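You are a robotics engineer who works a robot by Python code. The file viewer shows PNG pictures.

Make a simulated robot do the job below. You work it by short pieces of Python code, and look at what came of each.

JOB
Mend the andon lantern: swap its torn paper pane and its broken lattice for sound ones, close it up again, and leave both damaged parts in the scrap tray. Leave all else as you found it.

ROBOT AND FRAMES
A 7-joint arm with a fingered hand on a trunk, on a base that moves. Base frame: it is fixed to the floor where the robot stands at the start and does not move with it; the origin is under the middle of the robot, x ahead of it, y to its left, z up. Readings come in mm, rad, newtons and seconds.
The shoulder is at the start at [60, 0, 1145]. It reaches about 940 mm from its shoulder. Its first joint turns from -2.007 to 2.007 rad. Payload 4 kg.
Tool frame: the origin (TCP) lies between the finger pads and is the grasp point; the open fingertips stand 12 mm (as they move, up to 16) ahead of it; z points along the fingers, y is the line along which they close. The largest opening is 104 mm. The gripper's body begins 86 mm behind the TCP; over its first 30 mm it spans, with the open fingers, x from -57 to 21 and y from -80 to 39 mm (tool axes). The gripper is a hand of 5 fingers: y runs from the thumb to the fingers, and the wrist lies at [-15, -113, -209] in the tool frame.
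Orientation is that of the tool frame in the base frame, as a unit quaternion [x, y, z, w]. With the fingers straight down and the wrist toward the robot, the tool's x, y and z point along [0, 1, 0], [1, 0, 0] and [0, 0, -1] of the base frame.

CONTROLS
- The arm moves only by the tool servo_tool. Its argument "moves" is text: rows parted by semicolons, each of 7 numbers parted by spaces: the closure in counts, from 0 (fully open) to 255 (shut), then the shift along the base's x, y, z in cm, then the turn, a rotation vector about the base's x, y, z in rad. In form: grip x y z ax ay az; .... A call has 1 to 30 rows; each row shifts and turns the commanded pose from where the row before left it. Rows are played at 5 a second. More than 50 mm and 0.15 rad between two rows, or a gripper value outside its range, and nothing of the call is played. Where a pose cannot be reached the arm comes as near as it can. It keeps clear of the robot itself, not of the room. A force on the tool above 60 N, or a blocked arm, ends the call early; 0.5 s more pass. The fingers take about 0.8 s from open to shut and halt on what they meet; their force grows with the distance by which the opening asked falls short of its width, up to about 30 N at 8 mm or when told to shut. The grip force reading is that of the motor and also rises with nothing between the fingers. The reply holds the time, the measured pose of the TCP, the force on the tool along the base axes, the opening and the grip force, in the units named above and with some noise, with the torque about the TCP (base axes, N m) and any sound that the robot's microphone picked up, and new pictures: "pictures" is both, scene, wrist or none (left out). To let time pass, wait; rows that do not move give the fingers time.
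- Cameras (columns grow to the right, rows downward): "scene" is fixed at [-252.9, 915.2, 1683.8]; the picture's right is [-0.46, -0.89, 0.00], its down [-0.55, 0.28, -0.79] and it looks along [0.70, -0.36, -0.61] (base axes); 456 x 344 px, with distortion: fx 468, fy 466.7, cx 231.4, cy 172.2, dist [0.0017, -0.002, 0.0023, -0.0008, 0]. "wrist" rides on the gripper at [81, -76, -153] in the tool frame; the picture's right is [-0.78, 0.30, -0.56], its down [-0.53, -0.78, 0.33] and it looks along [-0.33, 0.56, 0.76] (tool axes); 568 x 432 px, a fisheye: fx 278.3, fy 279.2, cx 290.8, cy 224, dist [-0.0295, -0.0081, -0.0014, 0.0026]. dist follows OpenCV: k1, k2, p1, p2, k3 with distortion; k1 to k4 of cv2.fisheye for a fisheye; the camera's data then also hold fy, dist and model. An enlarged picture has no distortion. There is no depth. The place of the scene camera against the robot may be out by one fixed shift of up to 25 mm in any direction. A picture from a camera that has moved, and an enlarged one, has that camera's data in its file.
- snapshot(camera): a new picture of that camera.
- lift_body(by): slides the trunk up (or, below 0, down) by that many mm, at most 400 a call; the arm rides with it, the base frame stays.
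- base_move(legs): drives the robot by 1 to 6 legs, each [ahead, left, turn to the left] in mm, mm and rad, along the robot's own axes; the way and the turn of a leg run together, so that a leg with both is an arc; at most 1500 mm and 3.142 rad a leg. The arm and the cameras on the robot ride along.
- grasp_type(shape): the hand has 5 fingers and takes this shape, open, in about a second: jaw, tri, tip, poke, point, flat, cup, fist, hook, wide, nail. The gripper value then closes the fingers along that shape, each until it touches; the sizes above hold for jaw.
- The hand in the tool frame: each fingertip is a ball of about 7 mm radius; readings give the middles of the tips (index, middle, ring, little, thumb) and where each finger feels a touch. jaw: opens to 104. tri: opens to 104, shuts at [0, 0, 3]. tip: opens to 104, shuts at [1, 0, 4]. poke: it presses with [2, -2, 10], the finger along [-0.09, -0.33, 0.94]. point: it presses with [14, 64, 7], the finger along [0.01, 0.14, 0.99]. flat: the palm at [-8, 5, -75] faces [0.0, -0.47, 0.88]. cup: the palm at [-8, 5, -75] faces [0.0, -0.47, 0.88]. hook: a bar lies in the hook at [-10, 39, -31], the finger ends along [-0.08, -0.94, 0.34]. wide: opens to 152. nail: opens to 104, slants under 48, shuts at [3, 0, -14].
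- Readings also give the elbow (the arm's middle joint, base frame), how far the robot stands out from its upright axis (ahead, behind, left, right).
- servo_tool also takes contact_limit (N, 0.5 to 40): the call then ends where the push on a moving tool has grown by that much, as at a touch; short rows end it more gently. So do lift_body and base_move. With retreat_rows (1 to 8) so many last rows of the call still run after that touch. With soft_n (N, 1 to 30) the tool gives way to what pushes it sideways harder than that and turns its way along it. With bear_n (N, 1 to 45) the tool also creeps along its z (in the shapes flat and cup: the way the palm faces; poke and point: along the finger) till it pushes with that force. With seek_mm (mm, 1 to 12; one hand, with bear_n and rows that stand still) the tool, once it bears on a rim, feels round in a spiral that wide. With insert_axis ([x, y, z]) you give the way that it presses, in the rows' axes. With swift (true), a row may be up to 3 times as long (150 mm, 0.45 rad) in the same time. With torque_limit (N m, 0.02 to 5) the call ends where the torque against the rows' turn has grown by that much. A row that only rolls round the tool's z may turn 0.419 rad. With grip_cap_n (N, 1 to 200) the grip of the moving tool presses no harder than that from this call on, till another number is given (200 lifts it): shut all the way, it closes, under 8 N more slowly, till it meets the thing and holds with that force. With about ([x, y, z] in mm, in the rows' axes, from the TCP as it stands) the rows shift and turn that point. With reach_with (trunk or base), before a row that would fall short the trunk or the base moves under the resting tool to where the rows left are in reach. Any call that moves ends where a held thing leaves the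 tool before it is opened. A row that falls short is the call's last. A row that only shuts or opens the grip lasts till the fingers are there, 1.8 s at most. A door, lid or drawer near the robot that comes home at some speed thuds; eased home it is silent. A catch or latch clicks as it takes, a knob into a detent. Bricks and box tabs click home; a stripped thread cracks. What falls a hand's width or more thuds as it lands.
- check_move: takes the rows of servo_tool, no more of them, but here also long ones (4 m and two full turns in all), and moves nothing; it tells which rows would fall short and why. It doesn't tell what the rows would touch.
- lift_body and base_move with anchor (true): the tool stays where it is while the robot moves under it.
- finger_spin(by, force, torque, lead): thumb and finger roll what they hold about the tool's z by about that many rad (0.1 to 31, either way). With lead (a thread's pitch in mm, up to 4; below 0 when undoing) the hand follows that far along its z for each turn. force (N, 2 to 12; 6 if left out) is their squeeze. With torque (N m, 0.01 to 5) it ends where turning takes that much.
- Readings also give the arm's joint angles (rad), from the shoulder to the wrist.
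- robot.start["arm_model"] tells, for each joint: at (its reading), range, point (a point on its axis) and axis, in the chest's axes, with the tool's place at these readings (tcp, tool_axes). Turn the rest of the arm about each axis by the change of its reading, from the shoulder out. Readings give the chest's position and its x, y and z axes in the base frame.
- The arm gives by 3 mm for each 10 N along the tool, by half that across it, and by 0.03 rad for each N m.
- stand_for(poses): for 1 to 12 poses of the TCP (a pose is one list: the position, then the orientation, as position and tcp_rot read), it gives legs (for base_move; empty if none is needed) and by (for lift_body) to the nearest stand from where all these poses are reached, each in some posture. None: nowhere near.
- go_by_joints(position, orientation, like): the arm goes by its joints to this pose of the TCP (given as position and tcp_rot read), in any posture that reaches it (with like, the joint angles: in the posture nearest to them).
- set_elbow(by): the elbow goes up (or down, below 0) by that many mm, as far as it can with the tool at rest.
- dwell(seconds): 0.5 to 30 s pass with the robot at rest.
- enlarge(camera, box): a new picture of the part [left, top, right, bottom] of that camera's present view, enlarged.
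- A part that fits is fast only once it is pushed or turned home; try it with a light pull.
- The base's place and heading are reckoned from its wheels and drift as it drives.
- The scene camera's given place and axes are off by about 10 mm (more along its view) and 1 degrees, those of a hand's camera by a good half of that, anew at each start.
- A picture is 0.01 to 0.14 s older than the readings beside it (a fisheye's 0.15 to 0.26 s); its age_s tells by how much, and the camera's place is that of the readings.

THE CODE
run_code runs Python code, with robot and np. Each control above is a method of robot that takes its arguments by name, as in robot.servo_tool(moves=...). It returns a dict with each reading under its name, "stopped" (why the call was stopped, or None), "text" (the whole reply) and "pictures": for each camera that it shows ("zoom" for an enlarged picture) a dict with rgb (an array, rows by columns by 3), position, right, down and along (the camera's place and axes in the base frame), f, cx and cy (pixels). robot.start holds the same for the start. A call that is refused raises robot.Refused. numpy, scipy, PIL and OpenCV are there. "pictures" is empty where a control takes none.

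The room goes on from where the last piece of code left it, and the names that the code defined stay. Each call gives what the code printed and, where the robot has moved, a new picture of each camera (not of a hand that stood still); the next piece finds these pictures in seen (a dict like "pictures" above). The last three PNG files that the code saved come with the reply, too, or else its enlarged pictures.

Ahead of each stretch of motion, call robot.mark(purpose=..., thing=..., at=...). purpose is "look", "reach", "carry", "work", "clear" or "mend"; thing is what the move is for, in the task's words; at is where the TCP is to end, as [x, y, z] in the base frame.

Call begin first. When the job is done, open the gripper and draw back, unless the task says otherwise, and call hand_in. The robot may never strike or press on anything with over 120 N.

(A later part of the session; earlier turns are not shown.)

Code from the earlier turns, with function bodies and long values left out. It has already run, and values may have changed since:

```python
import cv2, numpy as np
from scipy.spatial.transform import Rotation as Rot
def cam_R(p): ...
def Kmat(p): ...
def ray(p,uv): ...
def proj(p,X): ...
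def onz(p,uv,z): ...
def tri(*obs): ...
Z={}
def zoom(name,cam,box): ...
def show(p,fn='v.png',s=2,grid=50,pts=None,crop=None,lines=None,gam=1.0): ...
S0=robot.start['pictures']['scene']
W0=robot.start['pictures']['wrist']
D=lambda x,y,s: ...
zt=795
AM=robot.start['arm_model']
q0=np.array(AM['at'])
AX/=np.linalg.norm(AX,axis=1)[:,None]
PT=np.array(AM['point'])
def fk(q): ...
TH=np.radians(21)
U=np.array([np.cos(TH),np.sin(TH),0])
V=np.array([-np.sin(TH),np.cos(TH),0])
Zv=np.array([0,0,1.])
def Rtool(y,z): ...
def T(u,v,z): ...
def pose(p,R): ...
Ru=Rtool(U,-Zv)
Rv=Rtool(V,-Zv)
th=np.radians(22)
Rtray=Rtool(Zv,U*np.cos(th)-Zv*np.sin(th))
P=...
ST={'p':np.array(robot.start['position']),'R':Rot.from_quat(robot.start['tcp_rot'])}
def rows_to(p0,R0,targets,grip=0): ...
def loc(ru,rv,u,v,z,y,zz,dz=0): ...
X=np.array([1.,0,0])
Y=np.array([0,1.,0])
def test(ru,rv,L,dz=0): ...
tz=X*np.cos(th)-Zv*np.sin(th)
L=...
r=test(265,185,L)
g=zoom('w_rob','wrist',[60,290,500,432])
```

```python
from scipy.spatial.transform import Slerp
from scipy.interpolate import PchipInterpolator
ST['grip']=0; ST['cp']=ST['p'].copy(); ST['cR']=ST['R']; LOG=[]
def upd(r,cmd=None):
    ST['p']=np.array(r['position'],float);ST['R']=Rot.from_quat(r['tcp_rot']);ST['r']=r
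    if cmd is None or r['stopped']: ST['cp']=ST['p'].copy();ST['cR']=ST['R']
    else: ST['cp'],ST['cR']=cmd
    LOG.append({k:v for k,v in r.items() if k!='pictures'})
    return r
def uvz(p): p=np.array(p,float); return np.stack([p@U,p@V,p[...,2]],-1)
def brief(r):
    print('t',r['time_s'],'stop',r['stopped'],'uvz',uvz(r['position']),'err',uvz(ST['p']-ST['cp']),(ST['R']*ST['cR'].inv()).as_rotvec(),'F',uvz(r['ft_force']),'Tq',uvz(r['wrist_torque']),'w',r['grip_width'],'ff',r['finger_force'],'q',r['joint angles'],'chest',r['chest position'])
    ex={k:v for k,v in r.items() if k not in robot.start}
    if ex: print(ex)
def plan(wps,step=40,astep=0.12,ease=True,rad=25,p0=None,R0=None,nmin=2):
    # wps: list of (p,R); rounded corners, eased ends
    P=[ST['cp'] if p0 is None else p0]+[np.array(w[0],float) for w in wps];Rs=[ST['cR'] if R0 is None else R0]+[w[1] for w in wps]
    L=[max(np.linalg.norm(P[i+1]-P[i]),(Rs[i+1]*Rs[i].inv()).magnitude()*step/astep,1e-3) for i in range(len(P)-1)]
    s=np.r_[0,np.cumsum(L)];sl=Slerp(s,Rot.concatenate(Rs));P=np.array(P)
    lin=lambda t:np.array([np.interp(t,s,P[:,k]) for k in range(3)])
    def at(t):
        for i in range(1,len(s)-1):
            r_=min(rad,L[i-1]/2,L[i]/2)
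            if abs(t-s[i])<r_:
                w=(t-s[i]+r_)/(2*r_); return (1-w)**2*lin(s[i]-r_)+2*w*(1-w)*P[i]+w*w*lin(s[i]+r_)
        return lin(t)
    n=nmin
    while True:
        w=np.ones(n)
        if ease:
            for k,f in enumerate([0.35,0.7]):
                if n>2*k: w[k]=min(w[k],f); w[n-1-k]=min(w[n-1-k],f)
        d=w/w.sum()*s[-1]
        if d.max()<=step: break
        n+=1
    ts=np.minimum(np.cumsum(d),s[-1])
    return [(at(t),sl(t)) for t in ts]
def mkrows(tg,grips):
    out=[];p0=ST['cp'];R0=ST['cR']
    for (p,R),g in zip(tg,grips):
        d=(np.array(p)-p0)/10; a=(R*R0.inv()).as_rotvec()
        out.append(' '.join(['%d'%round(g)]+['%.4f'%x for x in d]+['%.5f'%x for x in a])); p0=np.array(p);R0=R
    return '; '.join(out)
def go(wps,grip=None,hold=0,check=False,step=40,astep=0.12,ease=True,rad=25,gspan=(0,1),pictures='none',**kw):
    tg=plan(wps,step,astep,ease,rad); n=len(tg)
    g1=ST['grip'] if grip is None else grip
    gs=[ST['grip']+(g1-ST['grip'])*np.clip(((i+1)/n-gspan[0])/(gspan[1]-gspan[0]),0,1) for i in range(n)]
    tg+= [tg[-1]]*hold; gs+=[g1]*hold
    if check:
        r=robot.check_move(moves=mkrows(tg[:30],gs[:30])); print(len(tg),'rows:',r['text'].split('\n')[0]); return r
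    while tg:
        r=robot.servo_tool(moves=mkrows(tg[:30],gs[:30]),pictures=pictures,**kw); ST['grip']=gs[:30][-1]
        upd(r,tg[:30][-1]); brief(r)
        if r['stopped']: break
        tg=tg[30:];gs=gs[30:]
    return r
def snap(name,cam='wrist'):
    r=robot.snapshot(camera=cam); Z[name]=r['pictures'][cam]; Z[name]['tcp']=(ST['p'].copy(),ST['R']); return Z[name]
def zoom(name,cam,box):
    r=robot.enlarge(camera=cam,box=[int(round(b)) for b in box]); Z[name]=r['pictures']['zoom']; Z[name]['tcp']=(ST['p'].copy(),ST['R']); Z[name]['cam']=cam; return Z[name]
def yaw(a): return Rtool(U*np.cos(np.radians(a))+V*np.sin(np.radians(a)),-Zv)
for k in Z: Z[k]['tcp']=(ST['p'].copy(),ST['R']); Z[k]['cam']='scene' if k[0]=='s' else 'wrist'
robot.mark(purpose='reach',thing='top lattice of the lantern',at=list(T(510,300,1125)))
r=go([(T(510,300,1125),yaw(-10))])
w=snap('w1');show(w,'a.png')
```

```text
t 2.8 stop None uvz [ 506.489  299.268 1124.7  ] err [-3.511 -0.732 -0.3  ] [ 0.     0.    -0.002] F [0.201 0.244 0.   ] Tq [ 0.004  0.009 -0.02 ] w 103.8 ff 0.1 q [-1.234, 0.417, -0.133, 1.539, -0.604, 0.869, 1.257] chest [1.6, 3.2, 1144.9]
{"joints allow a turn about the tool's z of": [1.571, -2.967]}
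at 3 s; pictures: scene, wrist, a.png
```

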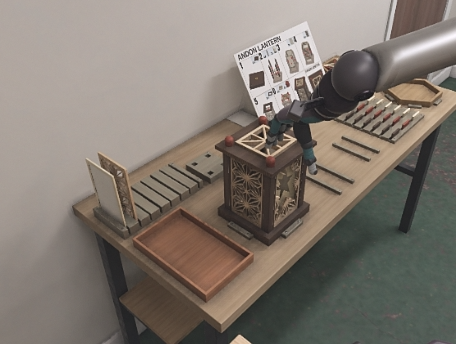

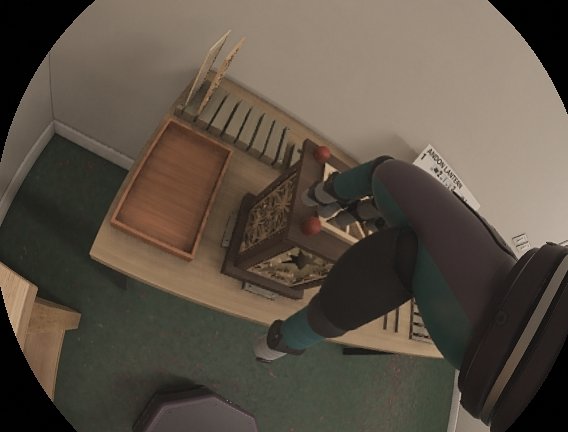

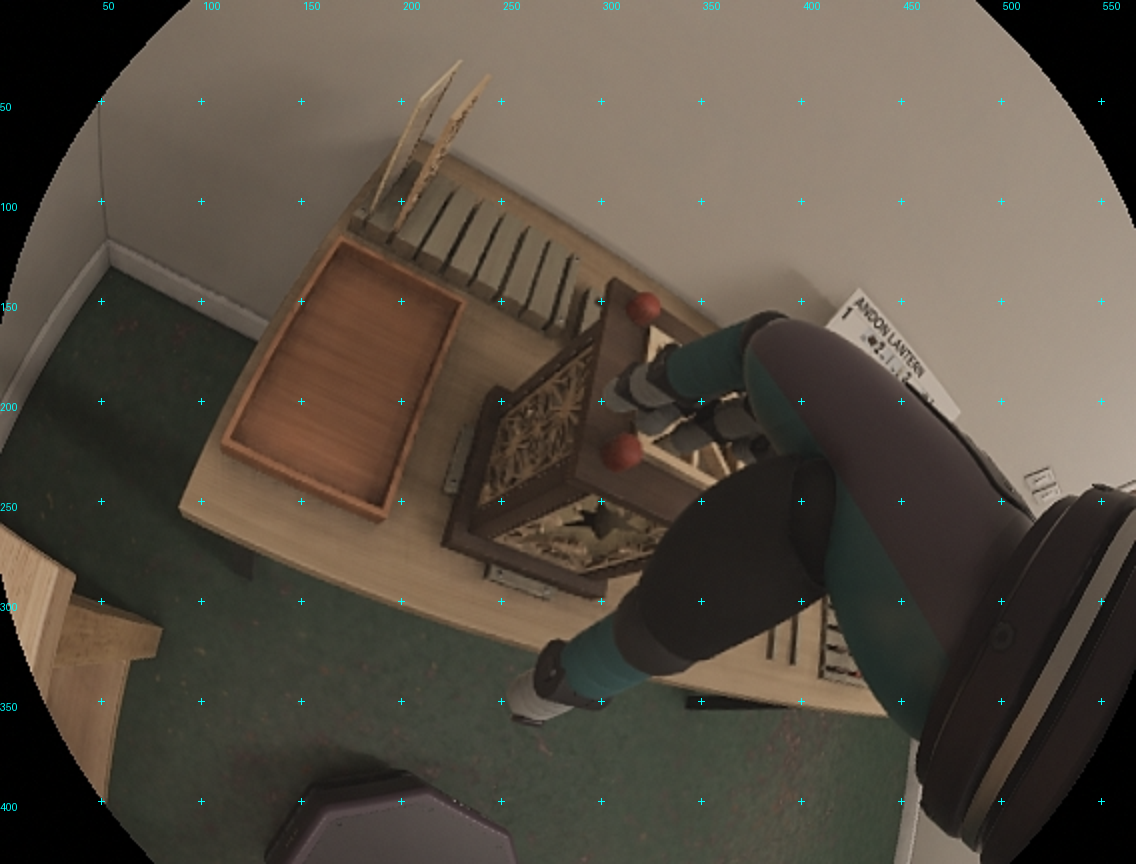

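```python
print(ST['r']['text'])
for i in range(5):
    r=robot.snapshot(camera='wrist'); p=r['pictures']['wrist']; print(r['text'][:80].replace('\n','|'),p['position'],p['along'],p['right'])
a1=zoom('w1_rack','wrist',[160,25,300,165]);b1=zoom('w1_bot','wrist',[210,195,320,305]);c1=zoom('w1_top','wrist',[265,130,375,240])
show(a1,'a.png',s=1.6,gam=0.7);show(b1,'b.png',s=1.6,gam=0.6);show(c1,'c.png',s=1.6,gam=0.7)
```

```text
time_s: 2.8
position: [365.6, 460.9, 1124.7]
tcp_rot: [0.637, 0.771, 0.0, 0.0]
ft_force: [0.1, 0.3, 0.0]
wrist_torque: [0.0, 0.01, -0.02]
grip_width: 103.8
finger_force: 0.1
shape: jaw
fingertips: [[5.8, 57.4, 2.9], [-11.0, 59.1, 3.8], [-27.8, 58.7, 0.6], [-42.5, 56.4, -18.6], [-0.5, -59.3, 1.9]]
joint angles: [-1.234, 0.417, -0.133, 1.539, -0.604, 0.869, 1.257]
elbow: [107.7, 134.6, 1464.1]
joints allow a turn about the tool's z of: [1.571, -2.967]
trunk travel left (down, up): [-725.0, 265.0]
robot x, y, heading: [-1.0, 0.7, -0.003]
stands out: [444.0, 276.0, 492.0, 276.0]
chest position: [1.6, 3.2, 1144.9]
chest axes: [[1.0, 0.0, -0.0006], [0.0, 1.0, -0.002], [0.0006, 0.002, 1.0]]
taken [ 277.1  526.4 1277.1] [ 0.609 -0.221 -0.762] [ 0.439 -0.706  0.555]
taken [ 277.1  526.4 1277.1] [ 0.609 -0.221 -0.762] [ 0.439 -0.706  0.555]
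taken [ 277.1  526.4 1277.1] [ 0.609 -0.221 -0.762] [ 0.439 -0.706  0.555]
taken [ 277.1  526.4 1277.1] [ 0.609 -0.221 -0.762] [ 0.439 -0.706  0.555]
taken [ 277.1  526.4 1277.1] [ 0.609 -0.221 -0.762] [ 0.439 -0.706  0.555]
at 3 s; pictures: a.png, b.png, c.png
```

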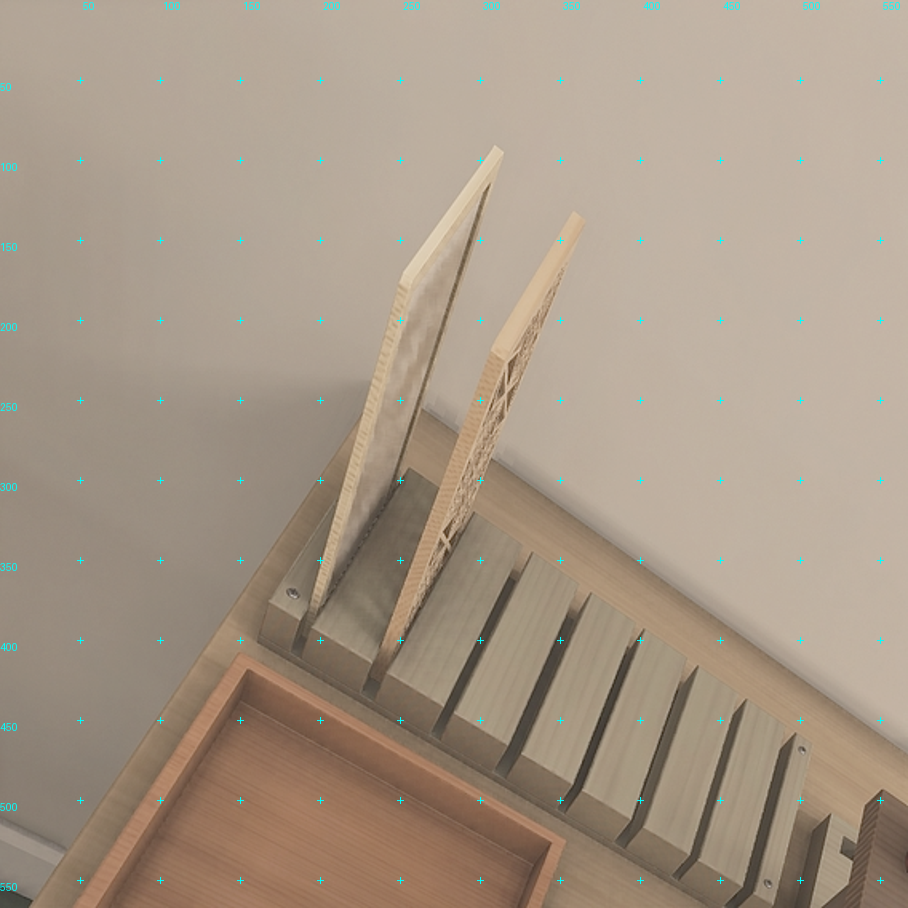

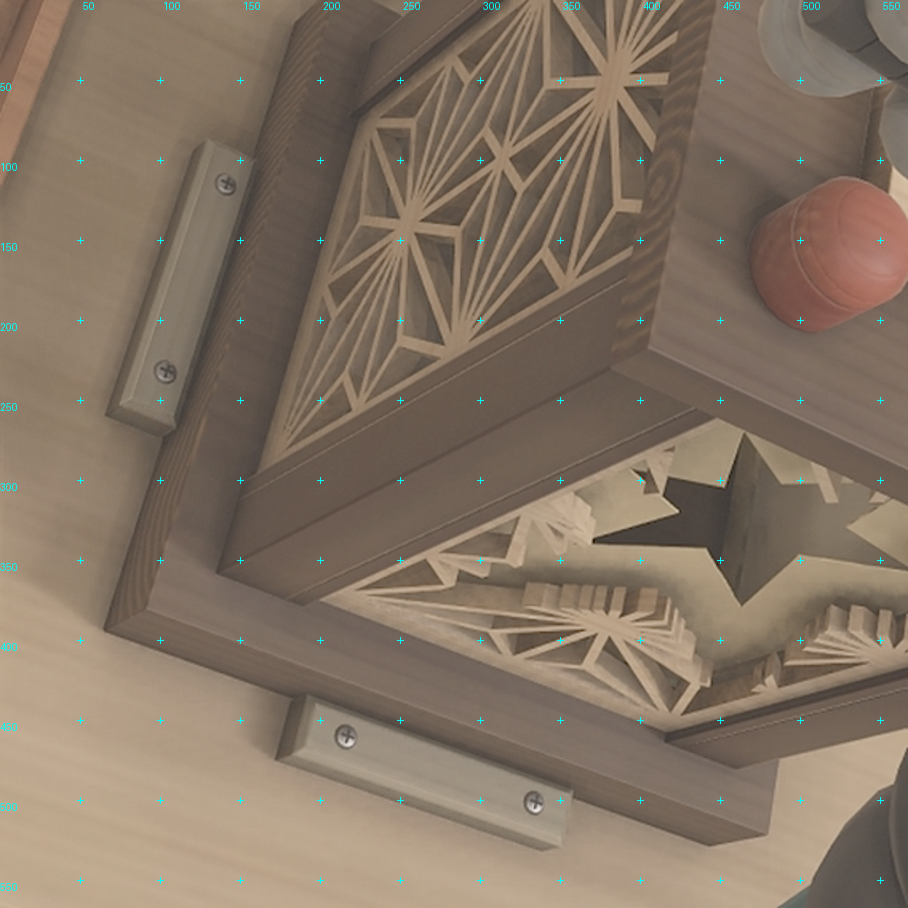

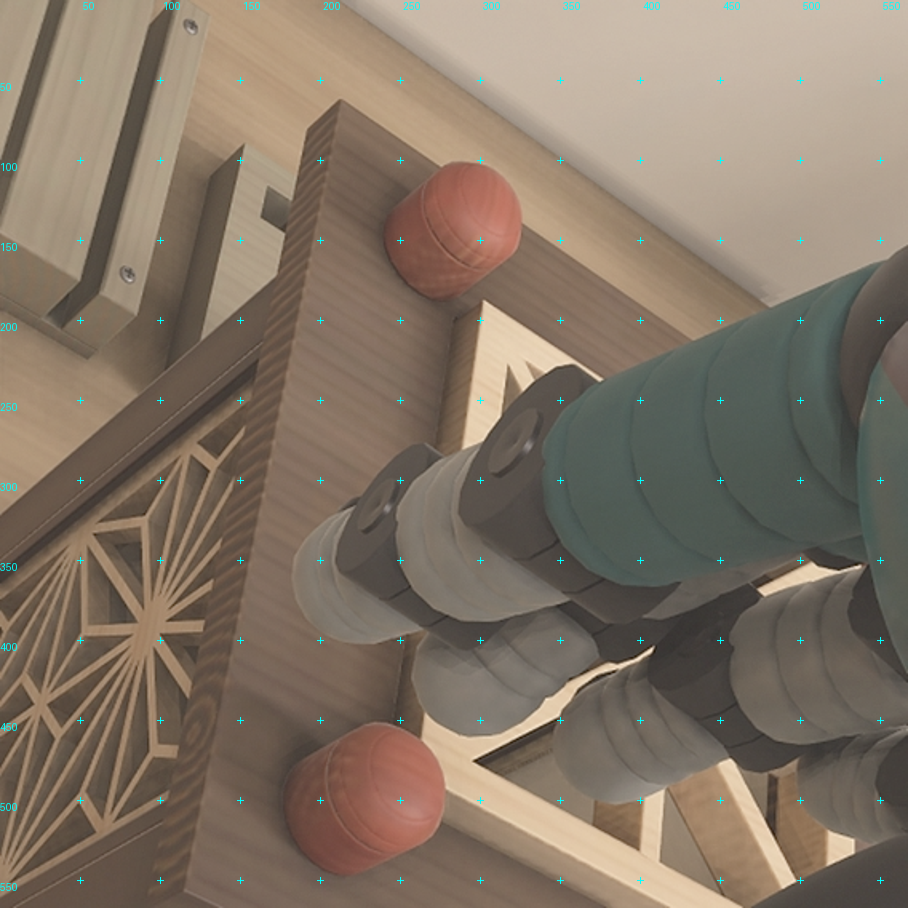

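```python
from scipy.optimize import least_squares
for k in ['w_top','w1_top']:
    p=Z[k];t,R=p['tcp'];print(R.inv().apply(p['position']-t),R.inv().apply(p['along']),R.inv().apply(p['right']))
OBS=[]
def ob(pic,s,**pts):
    for n,u in pts.items(): OBS.append((pic,n,np.array(D(*u,s))))
ob('s_top',2,frFL=(27,321),frNL=(546,588),frFLl=(28,354),frNLl=(546,622),tlFL=(211,290),tlFR=(465,129),tlC=(493,278),tlNR=(774,267))
ob('w_top',1.6,frFL=(177,185),frNL=(236,803),frFLl=(143,219),frNLl=(196,832),tlFL=(324,343),tlFR=(612,545),tlC=(502,618))
ob('s_bot',2,sL1=(187,447),sL2=(328,535),sN1=(676,520),bNLb=(517,654),bNLt=(518,586),bFLt=(51,302),pNLb=(511,537))
ob('w_bot',1.6,sL1=(306,296),sL2=(300,465),sN1=(513,770),sN2=(670,819),bNLb=(296,697),bNLt=(351,657),bFLt=(366,100),pNLb=(398,624))
ob('s_rack',2,r1=(249,444),r2=(425,579),r3=(768,132),tabFL=(78,424),paF=(173,92),laF=(258,49),trFL=(493,652),trFR=(826,426))
ob('w_rack',1.6,r1=(340,551),r2=(307,707),r3=(798,840),tabFL=(302,461),paF=(499,174),laF=(583,243),trFL=(281,777))
ob('w1_rack',1.6,r2=(293,593),r3=(802,749),r4=(768,883),paF=(500,149),laF=(580,215),trFL=(241,653),trFR=(565,841))
ob('w1_bot',1.6,sL1=(226,184),sL2=(165,372),sN1=(346,737),sN2=(535,802),bNLb=(104,630),bNLt=(147,610),pNLb=(217,572),frNL=(649,346),frNLl=(610,368))
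ob('w1_top',1.6,frFL=(341,99),frFLl=(306,130),frNL=(186,891),tlFL=(484,300),r3=(191,26),r4=(127,273))
def cpose(name,cs,cw,dv=None):
    p=dict(Z[name]);Rc=cam_R(p).T
    c=cs if p['cam']=='scene' else cw
    pos=np.array(p['position'])+Rc@c[:3]; Rn=Rc@Rot.from_rotvec(c[3:6]).as_matrix()
    if dv is not None: pos=pos+dv[:3]; Rn=Rot.from_rotvec(dv[3:]).as_matrix()@Rn
    p['position']=pos;p['right'],p['down'],p['along']=Rn.T
    return p
CAL={'s':np.zeros(6),'w':np.zeros(6)}
def vkey(name): return tuple(np.round(Z[name]['position'],1))
def bundle(extra=None,verbose=True):
    names=sorted({n for _,n,_ in OBS if len({vkey(p) for p,m,_ in OBS if m==n})>1})
    O=[o for o in OBS if o[1] in names]
    views=sorted({vkey(p) for p,_,_ in O if Z[p]['cam']=='wrist'})
    X0=np.array([tri(*[(cpose(p,CAL['s'],CAL['w']),u) for p,m,u in O if m==n])[0] for n in names])
    pics=sorted({p for p,_,_ in O}); idx={p:[names.index(m) for q,m,_ in O if q==p] for p in pics}; uv={p:np.array([u for q,m,u in O if q==p]) for p in pics}
    nv=len(views)
    def res(x,detail=False):
        cs,cw=x[:6],x[6:12];dv=x[12:12+6*nv].reshape(-1,6);Xp=x[12+6*nv:].reshape(-1,3);out=[];det=[]
        for p in pics:
            c=cpose(p,cs,cw,dv[views.index(vkey(p))] if Z[p]['cam']=='wrist' else None)
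            e=np.array(proj(c,Xp[idx[p]])).reshape(-1,2)-uv[p]; out.append(e.ravel()/0.8); det+= [(p,names[i],ee) for i,ee in zip(idx[p],e)]
        if detail: return det
        out+=[cs[:3]/18,cs[3:]/0.017,cw[:3]/5,cw[3:]/0.01,(dv[:,:3]/0.4).ravel(),(dv[:,3:]/0.001).ravel()]
        if extra: out.append(np.array(extra(dict(zip(names,Xp)))))
        return np.concatenate(out)
    s=least_squares(res,np.r_[CAL['s'],CAL['w'],np.zeros(6*nv),X0.ravel()],loss='soft_l1',x_scale='jac')
    x=s.x;CAL['s'],CAL['w']=x[:6],x[6:12];PTS=dict(zip(names,x[12+6*nv:].reshape(-1,3)))
    sd=np.sqrt(np.diag(np.linalg.inv(s.jac.T@s.jac)))
    CAL['dv']=dict(zip(views,x[12:12+6*nv].reshape(-1,6)))
    if verbose:
        print('cost',s.cost,'cs',x[:6],'cw',x[6:12],'sd',sd[6:12]);print(x[12:12+6*nv].reshape(-1,6))
        for i,n in enumerate(names): print(n,uvz(PTS[n]),sd[12+6*nv+3*i:15+6*nv+3*i])
        print([(p,n,e) for p,n,e in res(x,True) if np.abs(e).max()>1.5])
    return PTS
def ex1(P):
    o=[(P[a][2]-P[b][2])/0.2 for a,b in [('frFL','frNL'),('frFLl','frNLl'),('tlFL','tlFR'),('tlFL','tlC'),('sL1','sL2'),('sL1','sN1'),('sL1','sN2'),('r1','r2'),('r1','r3'),('r1','r4'),('bNLt','bFLt'),('trFL','trFR'),('tabFL','bNLb')]]
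    return o
PTS=bundle(ex1)
```

```text
[  81.368  -76.1   -152.731] [-0.332  0.557  0.761] [-0.777  0.296 -0.556]
[  81.018  -74.556 -152.4  ] [-0.331  0.556  0.762] [-0.776  0.298 -0.555]
Traceback (most recent call last):
  File "code12", line 54, in <module>
    PTS=bundle(ex1)
  File "code12", line 42, in bundle
    s=least_squares(res,np.r_[CAL['s'],CAL['w'],np.zeros(6*nv),X0.ravel()],loss='soft_l1',x_scale='jac')
  File "code12", line 40, in res
    if extra: out.append(np.array(extra(dict(zip(names,Xp)))))
                                  ~~~~~^^^^^^^^^^^^^^^^^^^^^
  File "code12", line 52, in ex1
    o=[(P[a][2]-P[b][2])/0.2 for a,b in [('frFL','frNL'),('frFLl','frNLl'),('tlFL','tlFR'),('tlFL','tlC'),('sL1','sL2'),('sL1','sN1'),('sL1','sN2'),('r1','r2'),('r1','r3'),('r1','r4'),('bNLt','bFLt'),('trFL','trFR'),('tabFL','bNLb')]]
                ~^^^
KeyError: 'r4'
at 3 s; pictures: none, as the robot has not moved
```

```python
def ex1(P):
    return [(P[a][2]-P[b][2])/0.2 for a,b in [('frFL','frNL'),('frFLl','frNLl'),('tlFL','tlFR'),('tlFL','tlC'),('tlFL','tlNR'),('sL1','sL2'),('sL1','sN1'),('sL1','sN2'),('r1','r2'),('r1','r3'),('r1','r4'),('bNLt','bFLt'),('trFL','trFR'),('tabFL','bNLb')] if a in P and b in P]
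PTS=bundle(ex1)
for a_,b_ in [('frNL','frFL'),('bNLt','bFLt'),('r2','r1'),('r3','r1'),('tlFR','tlFL'),('sN2','sN1'),('sL2','sL1')]:
    d=PTS[b_]-PTS[a_];print(a_,b_,np.linalg.norm(d),np.degrees(np.arctan2(d[1],d[0])))
```

```text
cost 12.156912941687501 cs [ 5.031  1.627 20.248  0.003 -0.005  0.014] cw [ 0.219  0.019 -0.831 -0.007  0.005 -0.005] sd [4.655 4.818 4.859 0.004 0.004 0.005]
[[-0.023 -0.001 -0.054  0.     0.    -0.   ]
 [ 0.02   0.005  0.059 -0.    -0.     0.   ]]
bFLt [779.898 237.629 795.692] [5.482 5.294 5.875]
bNLb [597.507 239.718 768.337] [5.274 5.569 5.964]
bNLt [597.516 239.707 795.693] [5.234 5.504 5.872]
frFL [ 779.751  237.933 1007.779] [5.03  5.083 5.383]
frFLl [779.234 238.459 996.789] [5.049 5.091 5.407]
frNL [ 598.002  240.01  1007.78 ] [4.939 5.277 5.38 ]
frNLl [597.483 240.345 996.8  ] [4.953 5.287 5.404]
laF [1026.457  420.153  972.394] [5.126 4.409 5.547]
pNLb [611.427 225.718 796.033] [5.293 5.555 5.904]
paF [1027.137  457.622  972.268] [4.961 4.284 5.542]
r1 [1027.996  462.625  799.739] [5.321 4.434 5.946]
r2 [912.522 464.226 799.737] [4.781 4.353 5.944]
r3 [1024.062  182.838  799.73 ] [6.7   5.581 5.949]
sL1 [716.976 246.655 780.187] [5.232 5.323 5.905]
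sL2 [661.091 247.437 780.198] [5.189 5.388 5.906]
sN1 [588.233 176.47  780.185] [5.5   5.869 5.906]
sN2 [587.747 120.385 780.18 ] [5.755 6.188 5.907]
tabFL [1127.238  484.755  768.337] [5.75  4.609 5.967]
tlC [ 687.791  147.987 1016.057] [5.506 5.67  5.491]
tlFL [ 743.415  202.219 1016.045] [5.22  5.284 5.489]
tlFR [ 741.311   92.349 1016.009] [5.883 5.925 5.493]
trFL [864.848 469.72  797.317] [4.679 4.33  5.948]
trFR [861.997 302.06  797.336] [5.448 5.02  5.95 ]
[]
frNL frFL 181.76106522332398 20.345368924488124
bNLt bFLt 182.39441591841435 20.347349184087562
r2 r1 115.48474810224465 20.20572171198635
r3 r1 279.8149304597522 110.19446217473644
tlFR tlFL 109.89036495266626 109.90310764636625
sN2 sN1 56.08750284564149 110.50425031593315
sL2 sL1 55.89029492246119 20.198389907331574
at 3 s; pictures: none, as the robot has not moved
```

```python
TH=np.radians(20.3)
U=np.array([np.cos(TH),np.sin(TH),0]);V=np.array([-np.sin(TH),np.cos(TH),0])
def C(name):
    return cpose(name,CAL['s'],CAL['w'],CAL['dv'].get(vkey(name)) if Z[name]['cam']=='wrist' else None)
for n in PTS: print(n,uvz(PTS[n]))
Z['w1']['cam']='wrist'; Z['W0']=W0;W0['cam']='wrist';Z['S0']=S0;S0['cam']='scene'
print('bench corner',uvz(tri((C('W0'),D(260,449,2)),(C('w1'),D(75,576,2)),(C('S0'),D(597,837,2.5)))[0]))
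print('bench foot',uvz(onz(C('w1'),D(162,629,2),0)),uvz(onz(C('w1'),D(157,657,2),0)),'table foot',uvz(onz(C('w1'),D(250,581,2),0)),uvz(onz(C('w1'),D(686,700,2),0)))
print('table NL',uvz(tri((C('W0'),D(323,409,2)),(C('w1'),D(179,506,2)),(C('S0'),D(553,811,2.5)))[0]))
print('handle',uvz(onz(C('W0'),D(365,793,2),900)),uvz(onz(C('W0'),D(365,793,2),950)))
print('tray',[uvz(onz(C('w1'),D(*u,2),797)) for u in [(221,441),(386,514)]])
g=zoom('s_rails','scene',[290,120,400,215]);show(g,'a.png')
g=zoom('w1_rails','wrist',[330,265,450,385]);show(g,'b.png',s=1.6,gam=0.7)
```

```text
bFLt [776.937 247.139 795.692]
bNLb [594.533 246.999 768.337]
bNLt [594.543 246.989 795.693]
frFL [ 776.786  247.442 1007.779]
frFLl [776.263 247.961 996.789]
frNL [ 595.025  247.298 1007.78 ]
frNLl [594.502 247.627 996.8  ]
laF [1021.247  432.662  972.394]
pNLb [608.624 233.171 796.033]
paF [1021.469  470.136  972.268]
r1 [1022.267  475.149  799.739]
r2 [906.783 475.34  799.737]
r3 [1021.752  195.335  799.73 ]
sL1 [713.909 255.396 780.187]
sL2 [658.019 255.495 780.198]
sN1 [586.033 183.643 780.185]
sN2 [586.233 127.556 780.18 ]
tabFL [1121.232  498.49   768.337]
tlC [ 685.931  156.379 1016.057]
tlFL [ 740.889  211.287 1016.045]
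tlFR [ 740.128  101.399 1016.009]
trFL [859.045 480.25  797.317]
trFR [858.243 312.568 797.336]
bench corner [432.088 545.191 874.132]
bench foot [388.824 598.763   0.   ] [324.945 593.186   0.   ] table foot [573.869 435.275   0.   ] [ 603.462 -851.219    0.   ]
table NL [527.159 500.984 767.659]
handle [211.371 458.535 900.   ] [223.68  469.666 950.   ]
tray [array([592.629, 482.465, 797.   ]), array([595.063, 315.469, 797.   ])]
at 3 s; pictures: a.png, b.png
```

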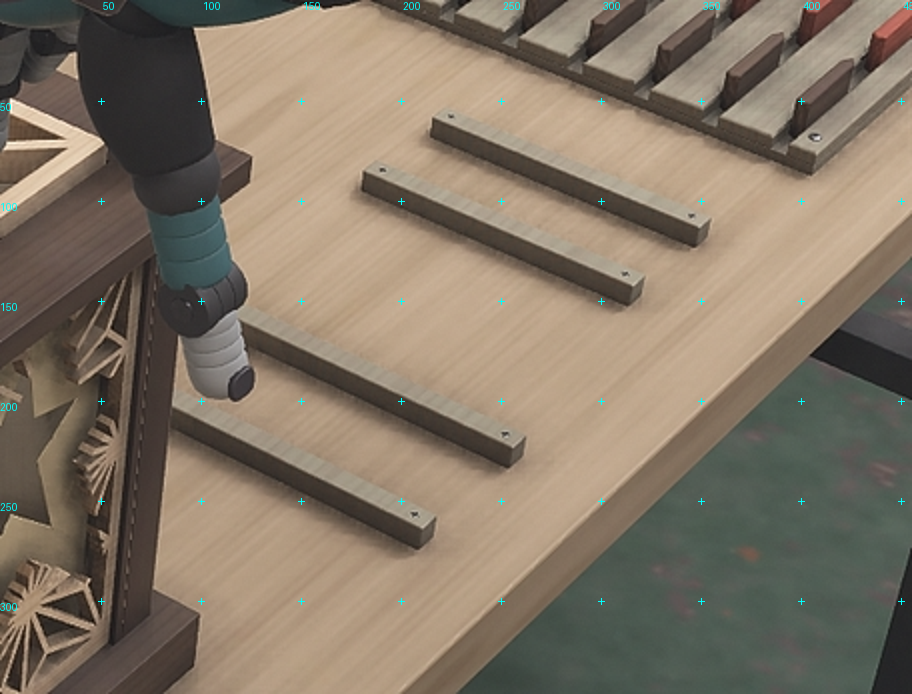

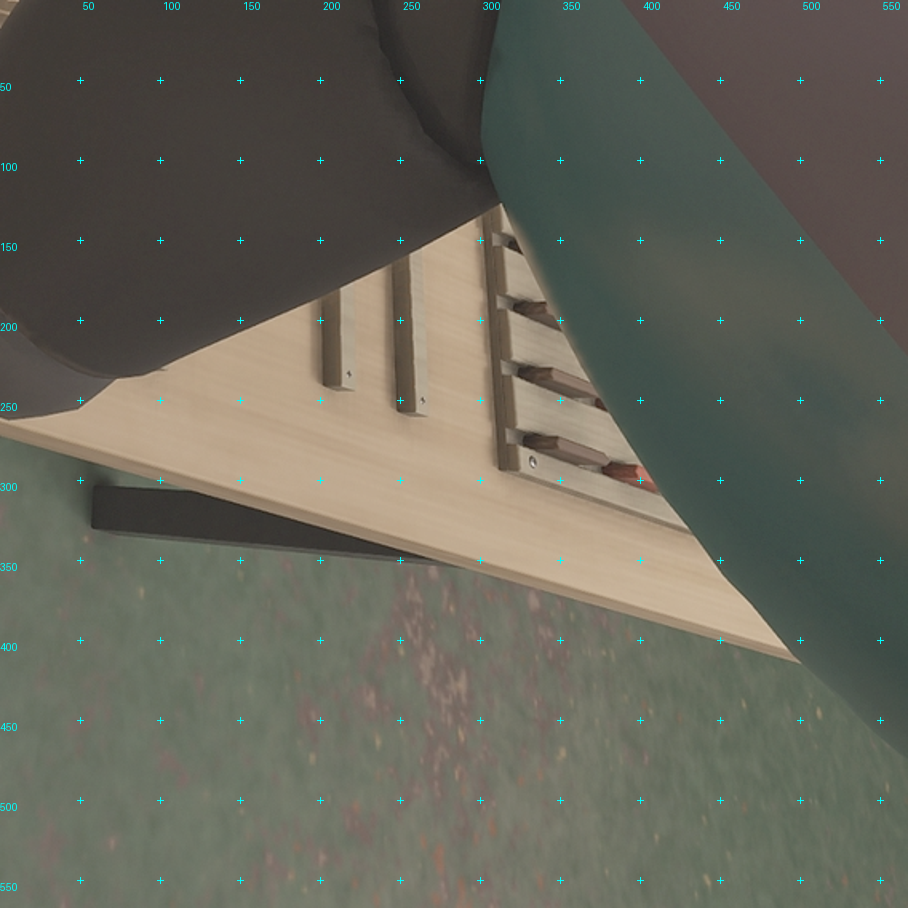

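```python
ob('s_rails',2,k2n=(626,273),k3n=(691,215),kx=(815,137),k0n=(415,514),k1n=(505,433),k2f=(383,169),k3f=(451,116))
ob('w1_rails',1.6,k2n=(349,374),k3n=(423,400),kx=(533,462))
PTS=bundle(ex1,verbose=False)
print(CAL['s'],CAL['w'])
for n in ['k2n','k3n','kx','tlC','bNLb','paF','laF']: print(n,uvz(PTS[n]))
for u in [(626,273),(691,215),(415,514),(505,433),(383,169),(451,116)]: print(uvz(onz(C('s_rails'),D(*u,2),PTS['bNLb'][2]+12)))
def test(ru,rv,hd,L,dz=0):
    Rh=Rot.from_euler('z',-np.radians(hd))
    tg=[(Rh.apply([u-ru,v-rv,z-dz]),Rh*Rtool(y,zz)) for u,v,z,y,zz in L]
    r=robot.check_move(moves=rows_to(ST['p'],ST['R'],tg)); print((ru,rv,hd,dz),r['text'].split('\n')[0]); return r
al=np.radians(5)
zl=-np.sin(al)*Y-np.cos(al)*Zv; zr=np.sin(al)*X-np.cos(al)*Zv
L=[(686,156,1120,X,-Zv),(686,156,1015,X,-Zv),(618,156,1020,X,-Zv),(620,176,990,X,zl),(620,176,1215,X,zl),(945,470,1050,Y,zr),(945,470,967,Y,zr)]
L2=[(686,156,1060,X,-Zv),(660,-330,1060,X,-Zv),(660,-330,790,X,-Zv),(600,-90,790,X,-Zv),(600,-90,1215,X,-Zv),(620,176,1215,X,zl),(680,400,1000,X,-Zv),(680,400,840,Zv,tz)]
for ru,rv,hd in [(220,225,0),(220,215,15),(230,200,0),(200,240,0)]:
    test(ru,rv,hd,L);test(ru,rv,hd,L2)
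```

```text
[ 4.762  2.422 19.965  0.003 -0.005  0.014] [ 0.25  -0.053 -0.834 -0.007  0.004 -0.005]
k2n [ 593.003 -265.759  778.06 ]
k3n [ 592.542 -323.444  779.726]
kx [ 580.405 -419.491  779.596]
tlC [ 686.144  156.467 1015.857]
bNLb [594.48  247.556 768.618]
paF [1021.667  470.385  972.323]
laF [1021.453  432.897  972.431]
[ 591.583 -262.694  780.618]
[ 591.918 -322.071  780.618]
[572.393 -57.822 780.618]
[ 572.5   -127.865  780.618]
[ 716.98  -262.667  780.618]
[ 716.987 -321.949  780.618]
(220, 225, 0, 0) every row is in reach
(220, 225, 0, 0) would fall short: row 6, 8 (row 6: joint 2 at its end (1 is at the shoulder); short by 27.0 mm and 0.017 rad; another posture of the arm reaches the last pose; with reach_with the robot looks for a place from which the rows are in reach)
(220, 215, 15, 0) every row is in reach
(220, 215, 15, 0) would fall short: row 6, 8 (row 6: joint 2 at its end (1 is at the shoulder); short by 9.0 mm and 0.0 rad; another posture of the arm reaches the last pose; with reach_with the robot looks for a place from which the rows are in reach)
(230, 200, 0, 0) every row is in reach
(230, 200, 0, 0) would fall short: row 6, 7, 8 (row 6: joint 2 at its end (1 is at the shoulder); short by 79.0 mm and 0.035 rad; another posture of the arm reaches the last pose; with reach_with the robot looks for a place from which the rows are in reach)
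(200, 240, 0, 0) every row is in reach
(200, 240, 0, 0) would fall short: row 8 (row 8: joint 6, 7 at its end (1 is at the shoulder); short by 31.0 mm and 0.227 rad; another posture of the arm reaches the last pose; with reach_with the robot looks for a place from which the rows are in reach)
at 3 s; pictures: scene, wrist
```

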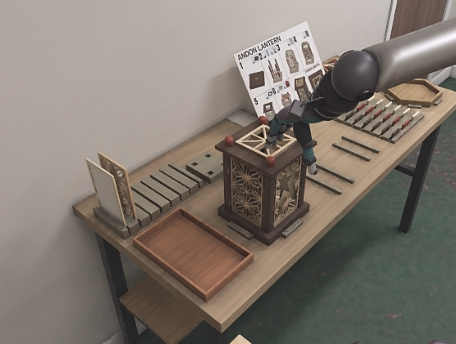

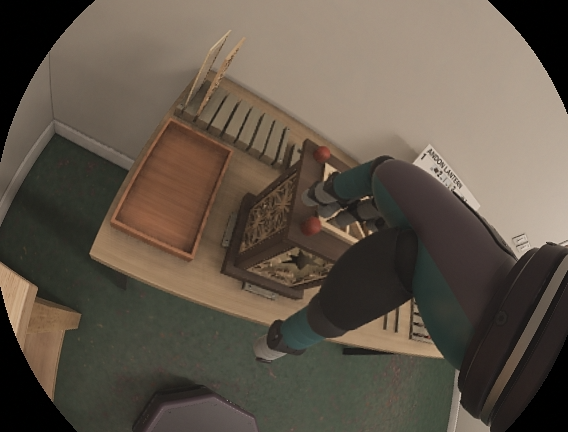

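```python
def test(ru,rv,hd,L,dz=0):
    Rh=Rot.from_euler('z',-np.radians(hd))
    tg=[(Rh.apply([u-ru,v-rv,z-dz]),Rh*Rtool(y,zz)) for u,v,z,y,zz in L]
    r=robot.check_move(moves=rows_to(ST['p'],ST['R'],tg)); return r['text'].split('\n')[0][:130]
for ru,rv,hd,a_ in [(170,190,0,20),(150,180,0,26),(120,170,0,35),(160,225,0,20),(180,150,0,20)]:
    al=np.radians(a_)
    zl=-np.sin(al)*Y-np.cos(al)*Zv; zr=np.sin(al)*X-np.cos(al)*Zv
    L=[(686,156,1120,X,-Zv),(620,176,990,X,zl),(620,176,1215,X,zl),(945,470,1050,Y,zr),(945,470,967,Y,zr),(945,470,1100,Y,zr),(620,176,1215,X,zl),(620,176,990,X,zl)]
    L2=[(686,156,1060,X,-Zv),(660,-293,1060,X,-Zv),(660,-293,790,X,-Zv),(790,-205,790,X,-Zv),(590,-90,790,X,-Zv),(600,-90,1060,X,-Zv),(618,156,1060,X,-Zv),(618,156,990,X,-Zv),(618,156,1215,X,-Zv),(680,400,1100,X,-Zv),(680,400,840,Zv,tz)]
    print(ru,rv,hd,a_)
    for dz in [0,-100]:
        print('  ',dz,test(ru,rv,hd,L,dz));print('  ',dz,test(ru,rv,hd,L2,dz))
```

```text
170 190 0 20
   0 every row is in reach
   0 would fall short: row 11 (row 11: joint 6, 7 at its end (1 is at the shoulder); short by 21.0 mm and 0.087 rad; another posture of
   -100 would fall short: row 4, 6 (row 4: joint 4 at its end (1 is at the shoulder); short by 12.0 mm and 0.035 rad; another posture of t
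   -100 would fall short: row 11 (row 11: joint 6, 7 at its end (1 is at the shoulder); short by 7.0 mm and 0.035 rad; another posture of 
150 180 0 26
   0 every row is in reach
   0 would fall short: row 11 (row 11: joint 6, 7 at its end (1 is at the shoulder); short by 6.0 mm and 0.035 rad; another posture of 
   -100 would fall short: row 4, 6 (row 4: joint 4 at its end (1 is at the shoulder); short by 10.0 mm and 0.035 rad; another posture of t
   -100 every row is in reach
120 170 0 35
   0 every row is in reach
   0 every row is in reach
   -100 would fall short: row 4, 6 (row 4: joint 4 at its end (1 is at the shoulder); short by 10.0 mm and 0.035 rad; another posture of t
   -100 every row is in reach
160 225 0 20
   0 every row is in reach
   0 would fall short: row 11 (row 11: joint 6, 7 at its end (1 is at the shoulder); short by 21.0 mm and 0.105 rad; another posture of
   -100 would fall short: row 4, 6 (row 4: joint 4 at its end (1 is at the shoulder); short by 12.0 mm and 0.035 rad; another posture of t
   -100 would fall short: row 11 (row 11: joint 6, 7 at its end (1 is at the shoulder); short by 8.0 mm and 0.035 rad; another posture of 
180 150 0 20
   0 every row is in reach
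   0 would fall short: row 11 (row 11: joint 6, 7 at its end (1 is at the shoulder); short by 11.0 mm and 0.052 rad; another posture of
   -100 would fall short: row 4, 6 (row 4: joint 4 at its end (1 is at the shoulder); short by 12.0 mm and 0.035 rad; another posture of t
   -100 every row is in reach
at 3 s; pictures: scene, wrist
```

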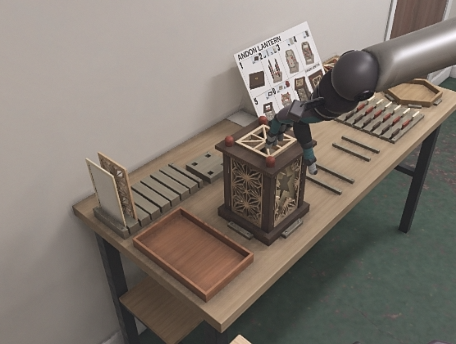

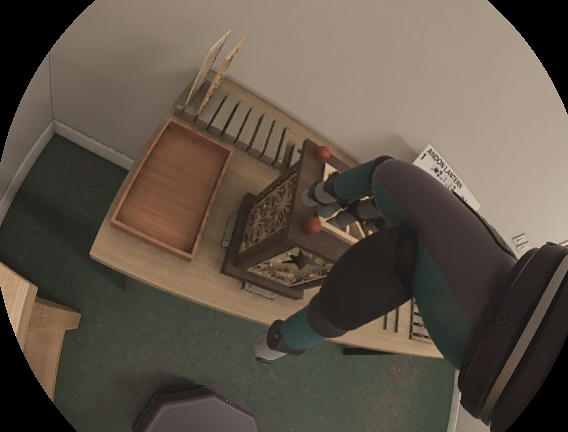

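```python
robot.mark(purpose='reach',thing='top lattice of the lantern',at=list(T(686,156,1105)))
r=go([(T(686,156,1105),yaw(22.5))])
w=snap('w2');w['cam']='wrist';show(w,'a.png')
t,R=w['tcp'];print(R.inv().apply(w['position']-t))
```

```text
t 4.9 stop None uvz [ 684.785  155.8   1104.5  ] err [-1.215 -0.2   -0.5  ] [-0.     0.009  0.003] F [-0.597  0.114  0.1  ] Tq [ 0.026  0.012 -0.02 ] w 103.8 ff 0.0 q [-0.372, 0.658, 0.328, 1.255, -0.148, 0.62, -0.087] chest [2.3, 1.8, 1145.8]
{"joints allow a turn about the tool's z of": [1.92, -1.396]}
[  80.476  -76.811 -151.417]
at 5 s; pictures: scene, wrist, a.png
```

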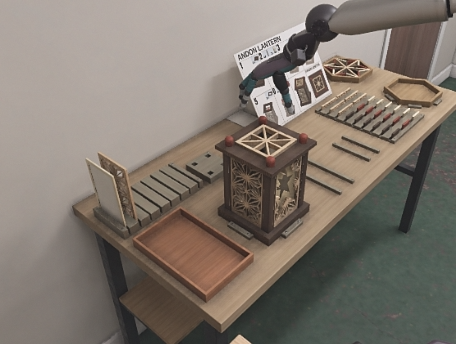

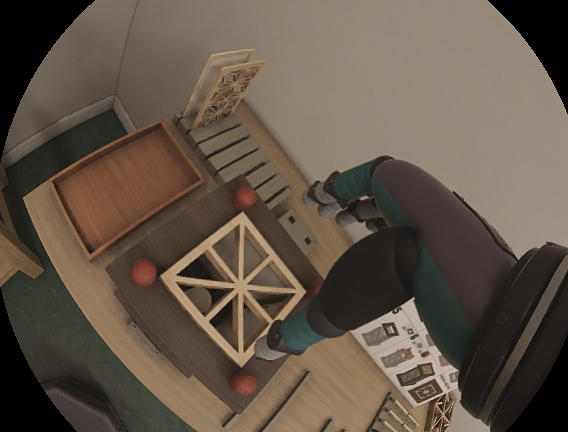

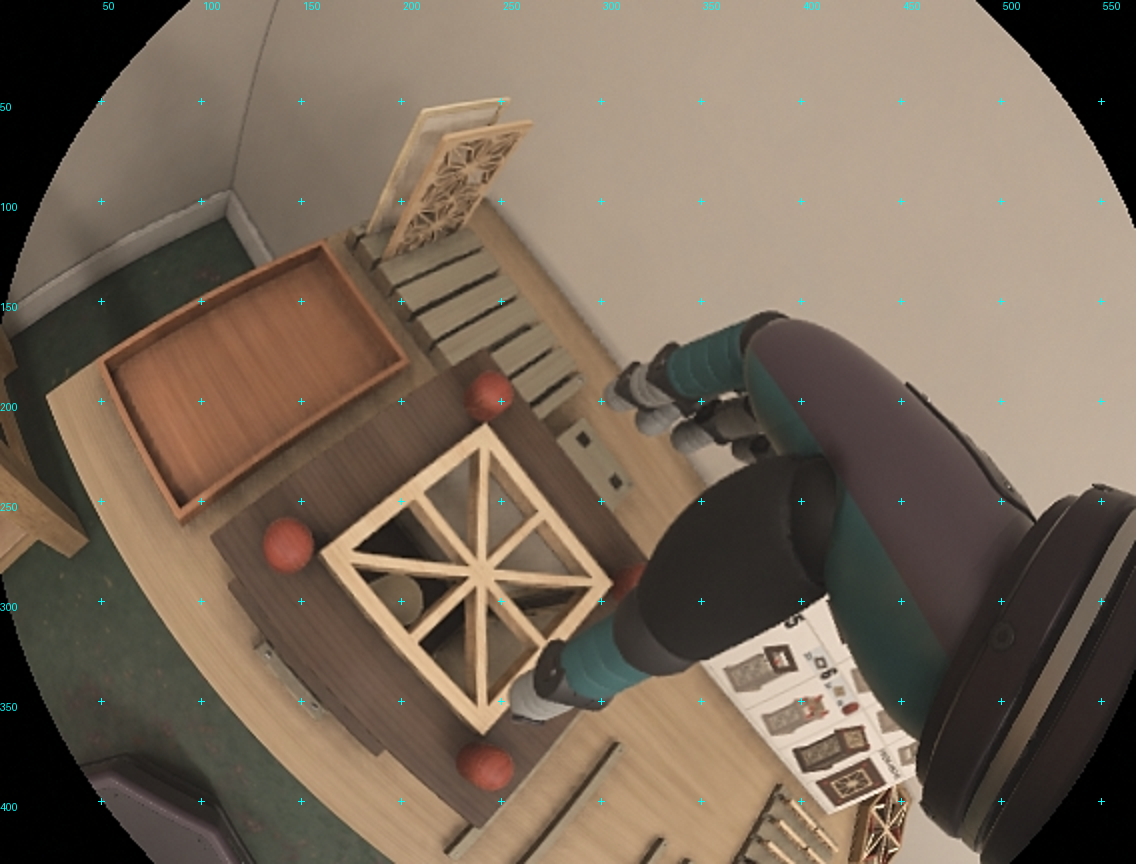

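```python
a=zoom('w2_top','wrist',[95,165,330,420]);b=zoom('w2_rack','wrist',[160,35,300,200]);c=zoom('s2_hand','scene',[232,50,312,125])
show(a,'a.png',s=2,gam=0.7,pts=[PTS[k] for k in ['tlC','tlFL','tlFR','frFL','frNL','sN1','sN2']]);show(b,'b.png',s=1.6,gam=0.7)
tips=ST['p']+ST['R'].apply(ST['r']['fingertips'])
show(C('s2_hand'),'c.png',pts=tips,gam=0.7)
print({k:v for k,v in a.items() if k!='rgb'})
```

```text
{'position': array([ 478.5,  390.3, 1256.9]), 'right': array([ 0.75 , -0.366,  0.551]), 'down': array([-0.205, -0.921, -0.332]), 'along': array([ 0.629,  0.136, -0.765]), 'f': 390.2, 'cx': 481.8, 'cy': 104.2, 'age_s': 0.254, 'tcp': (array([ 588.2,  383.7, 1104.5]), Rotation.from_matrix(array([[-0.682,  0.732, -0.009],
                            [ 0.732,  0.682, -0.   ],
                            [ 0.006, -0.007, -1.   ]]))), 'cam': 'wrist'}
at 5 s; pictures: a.png, b.png, c.png
```

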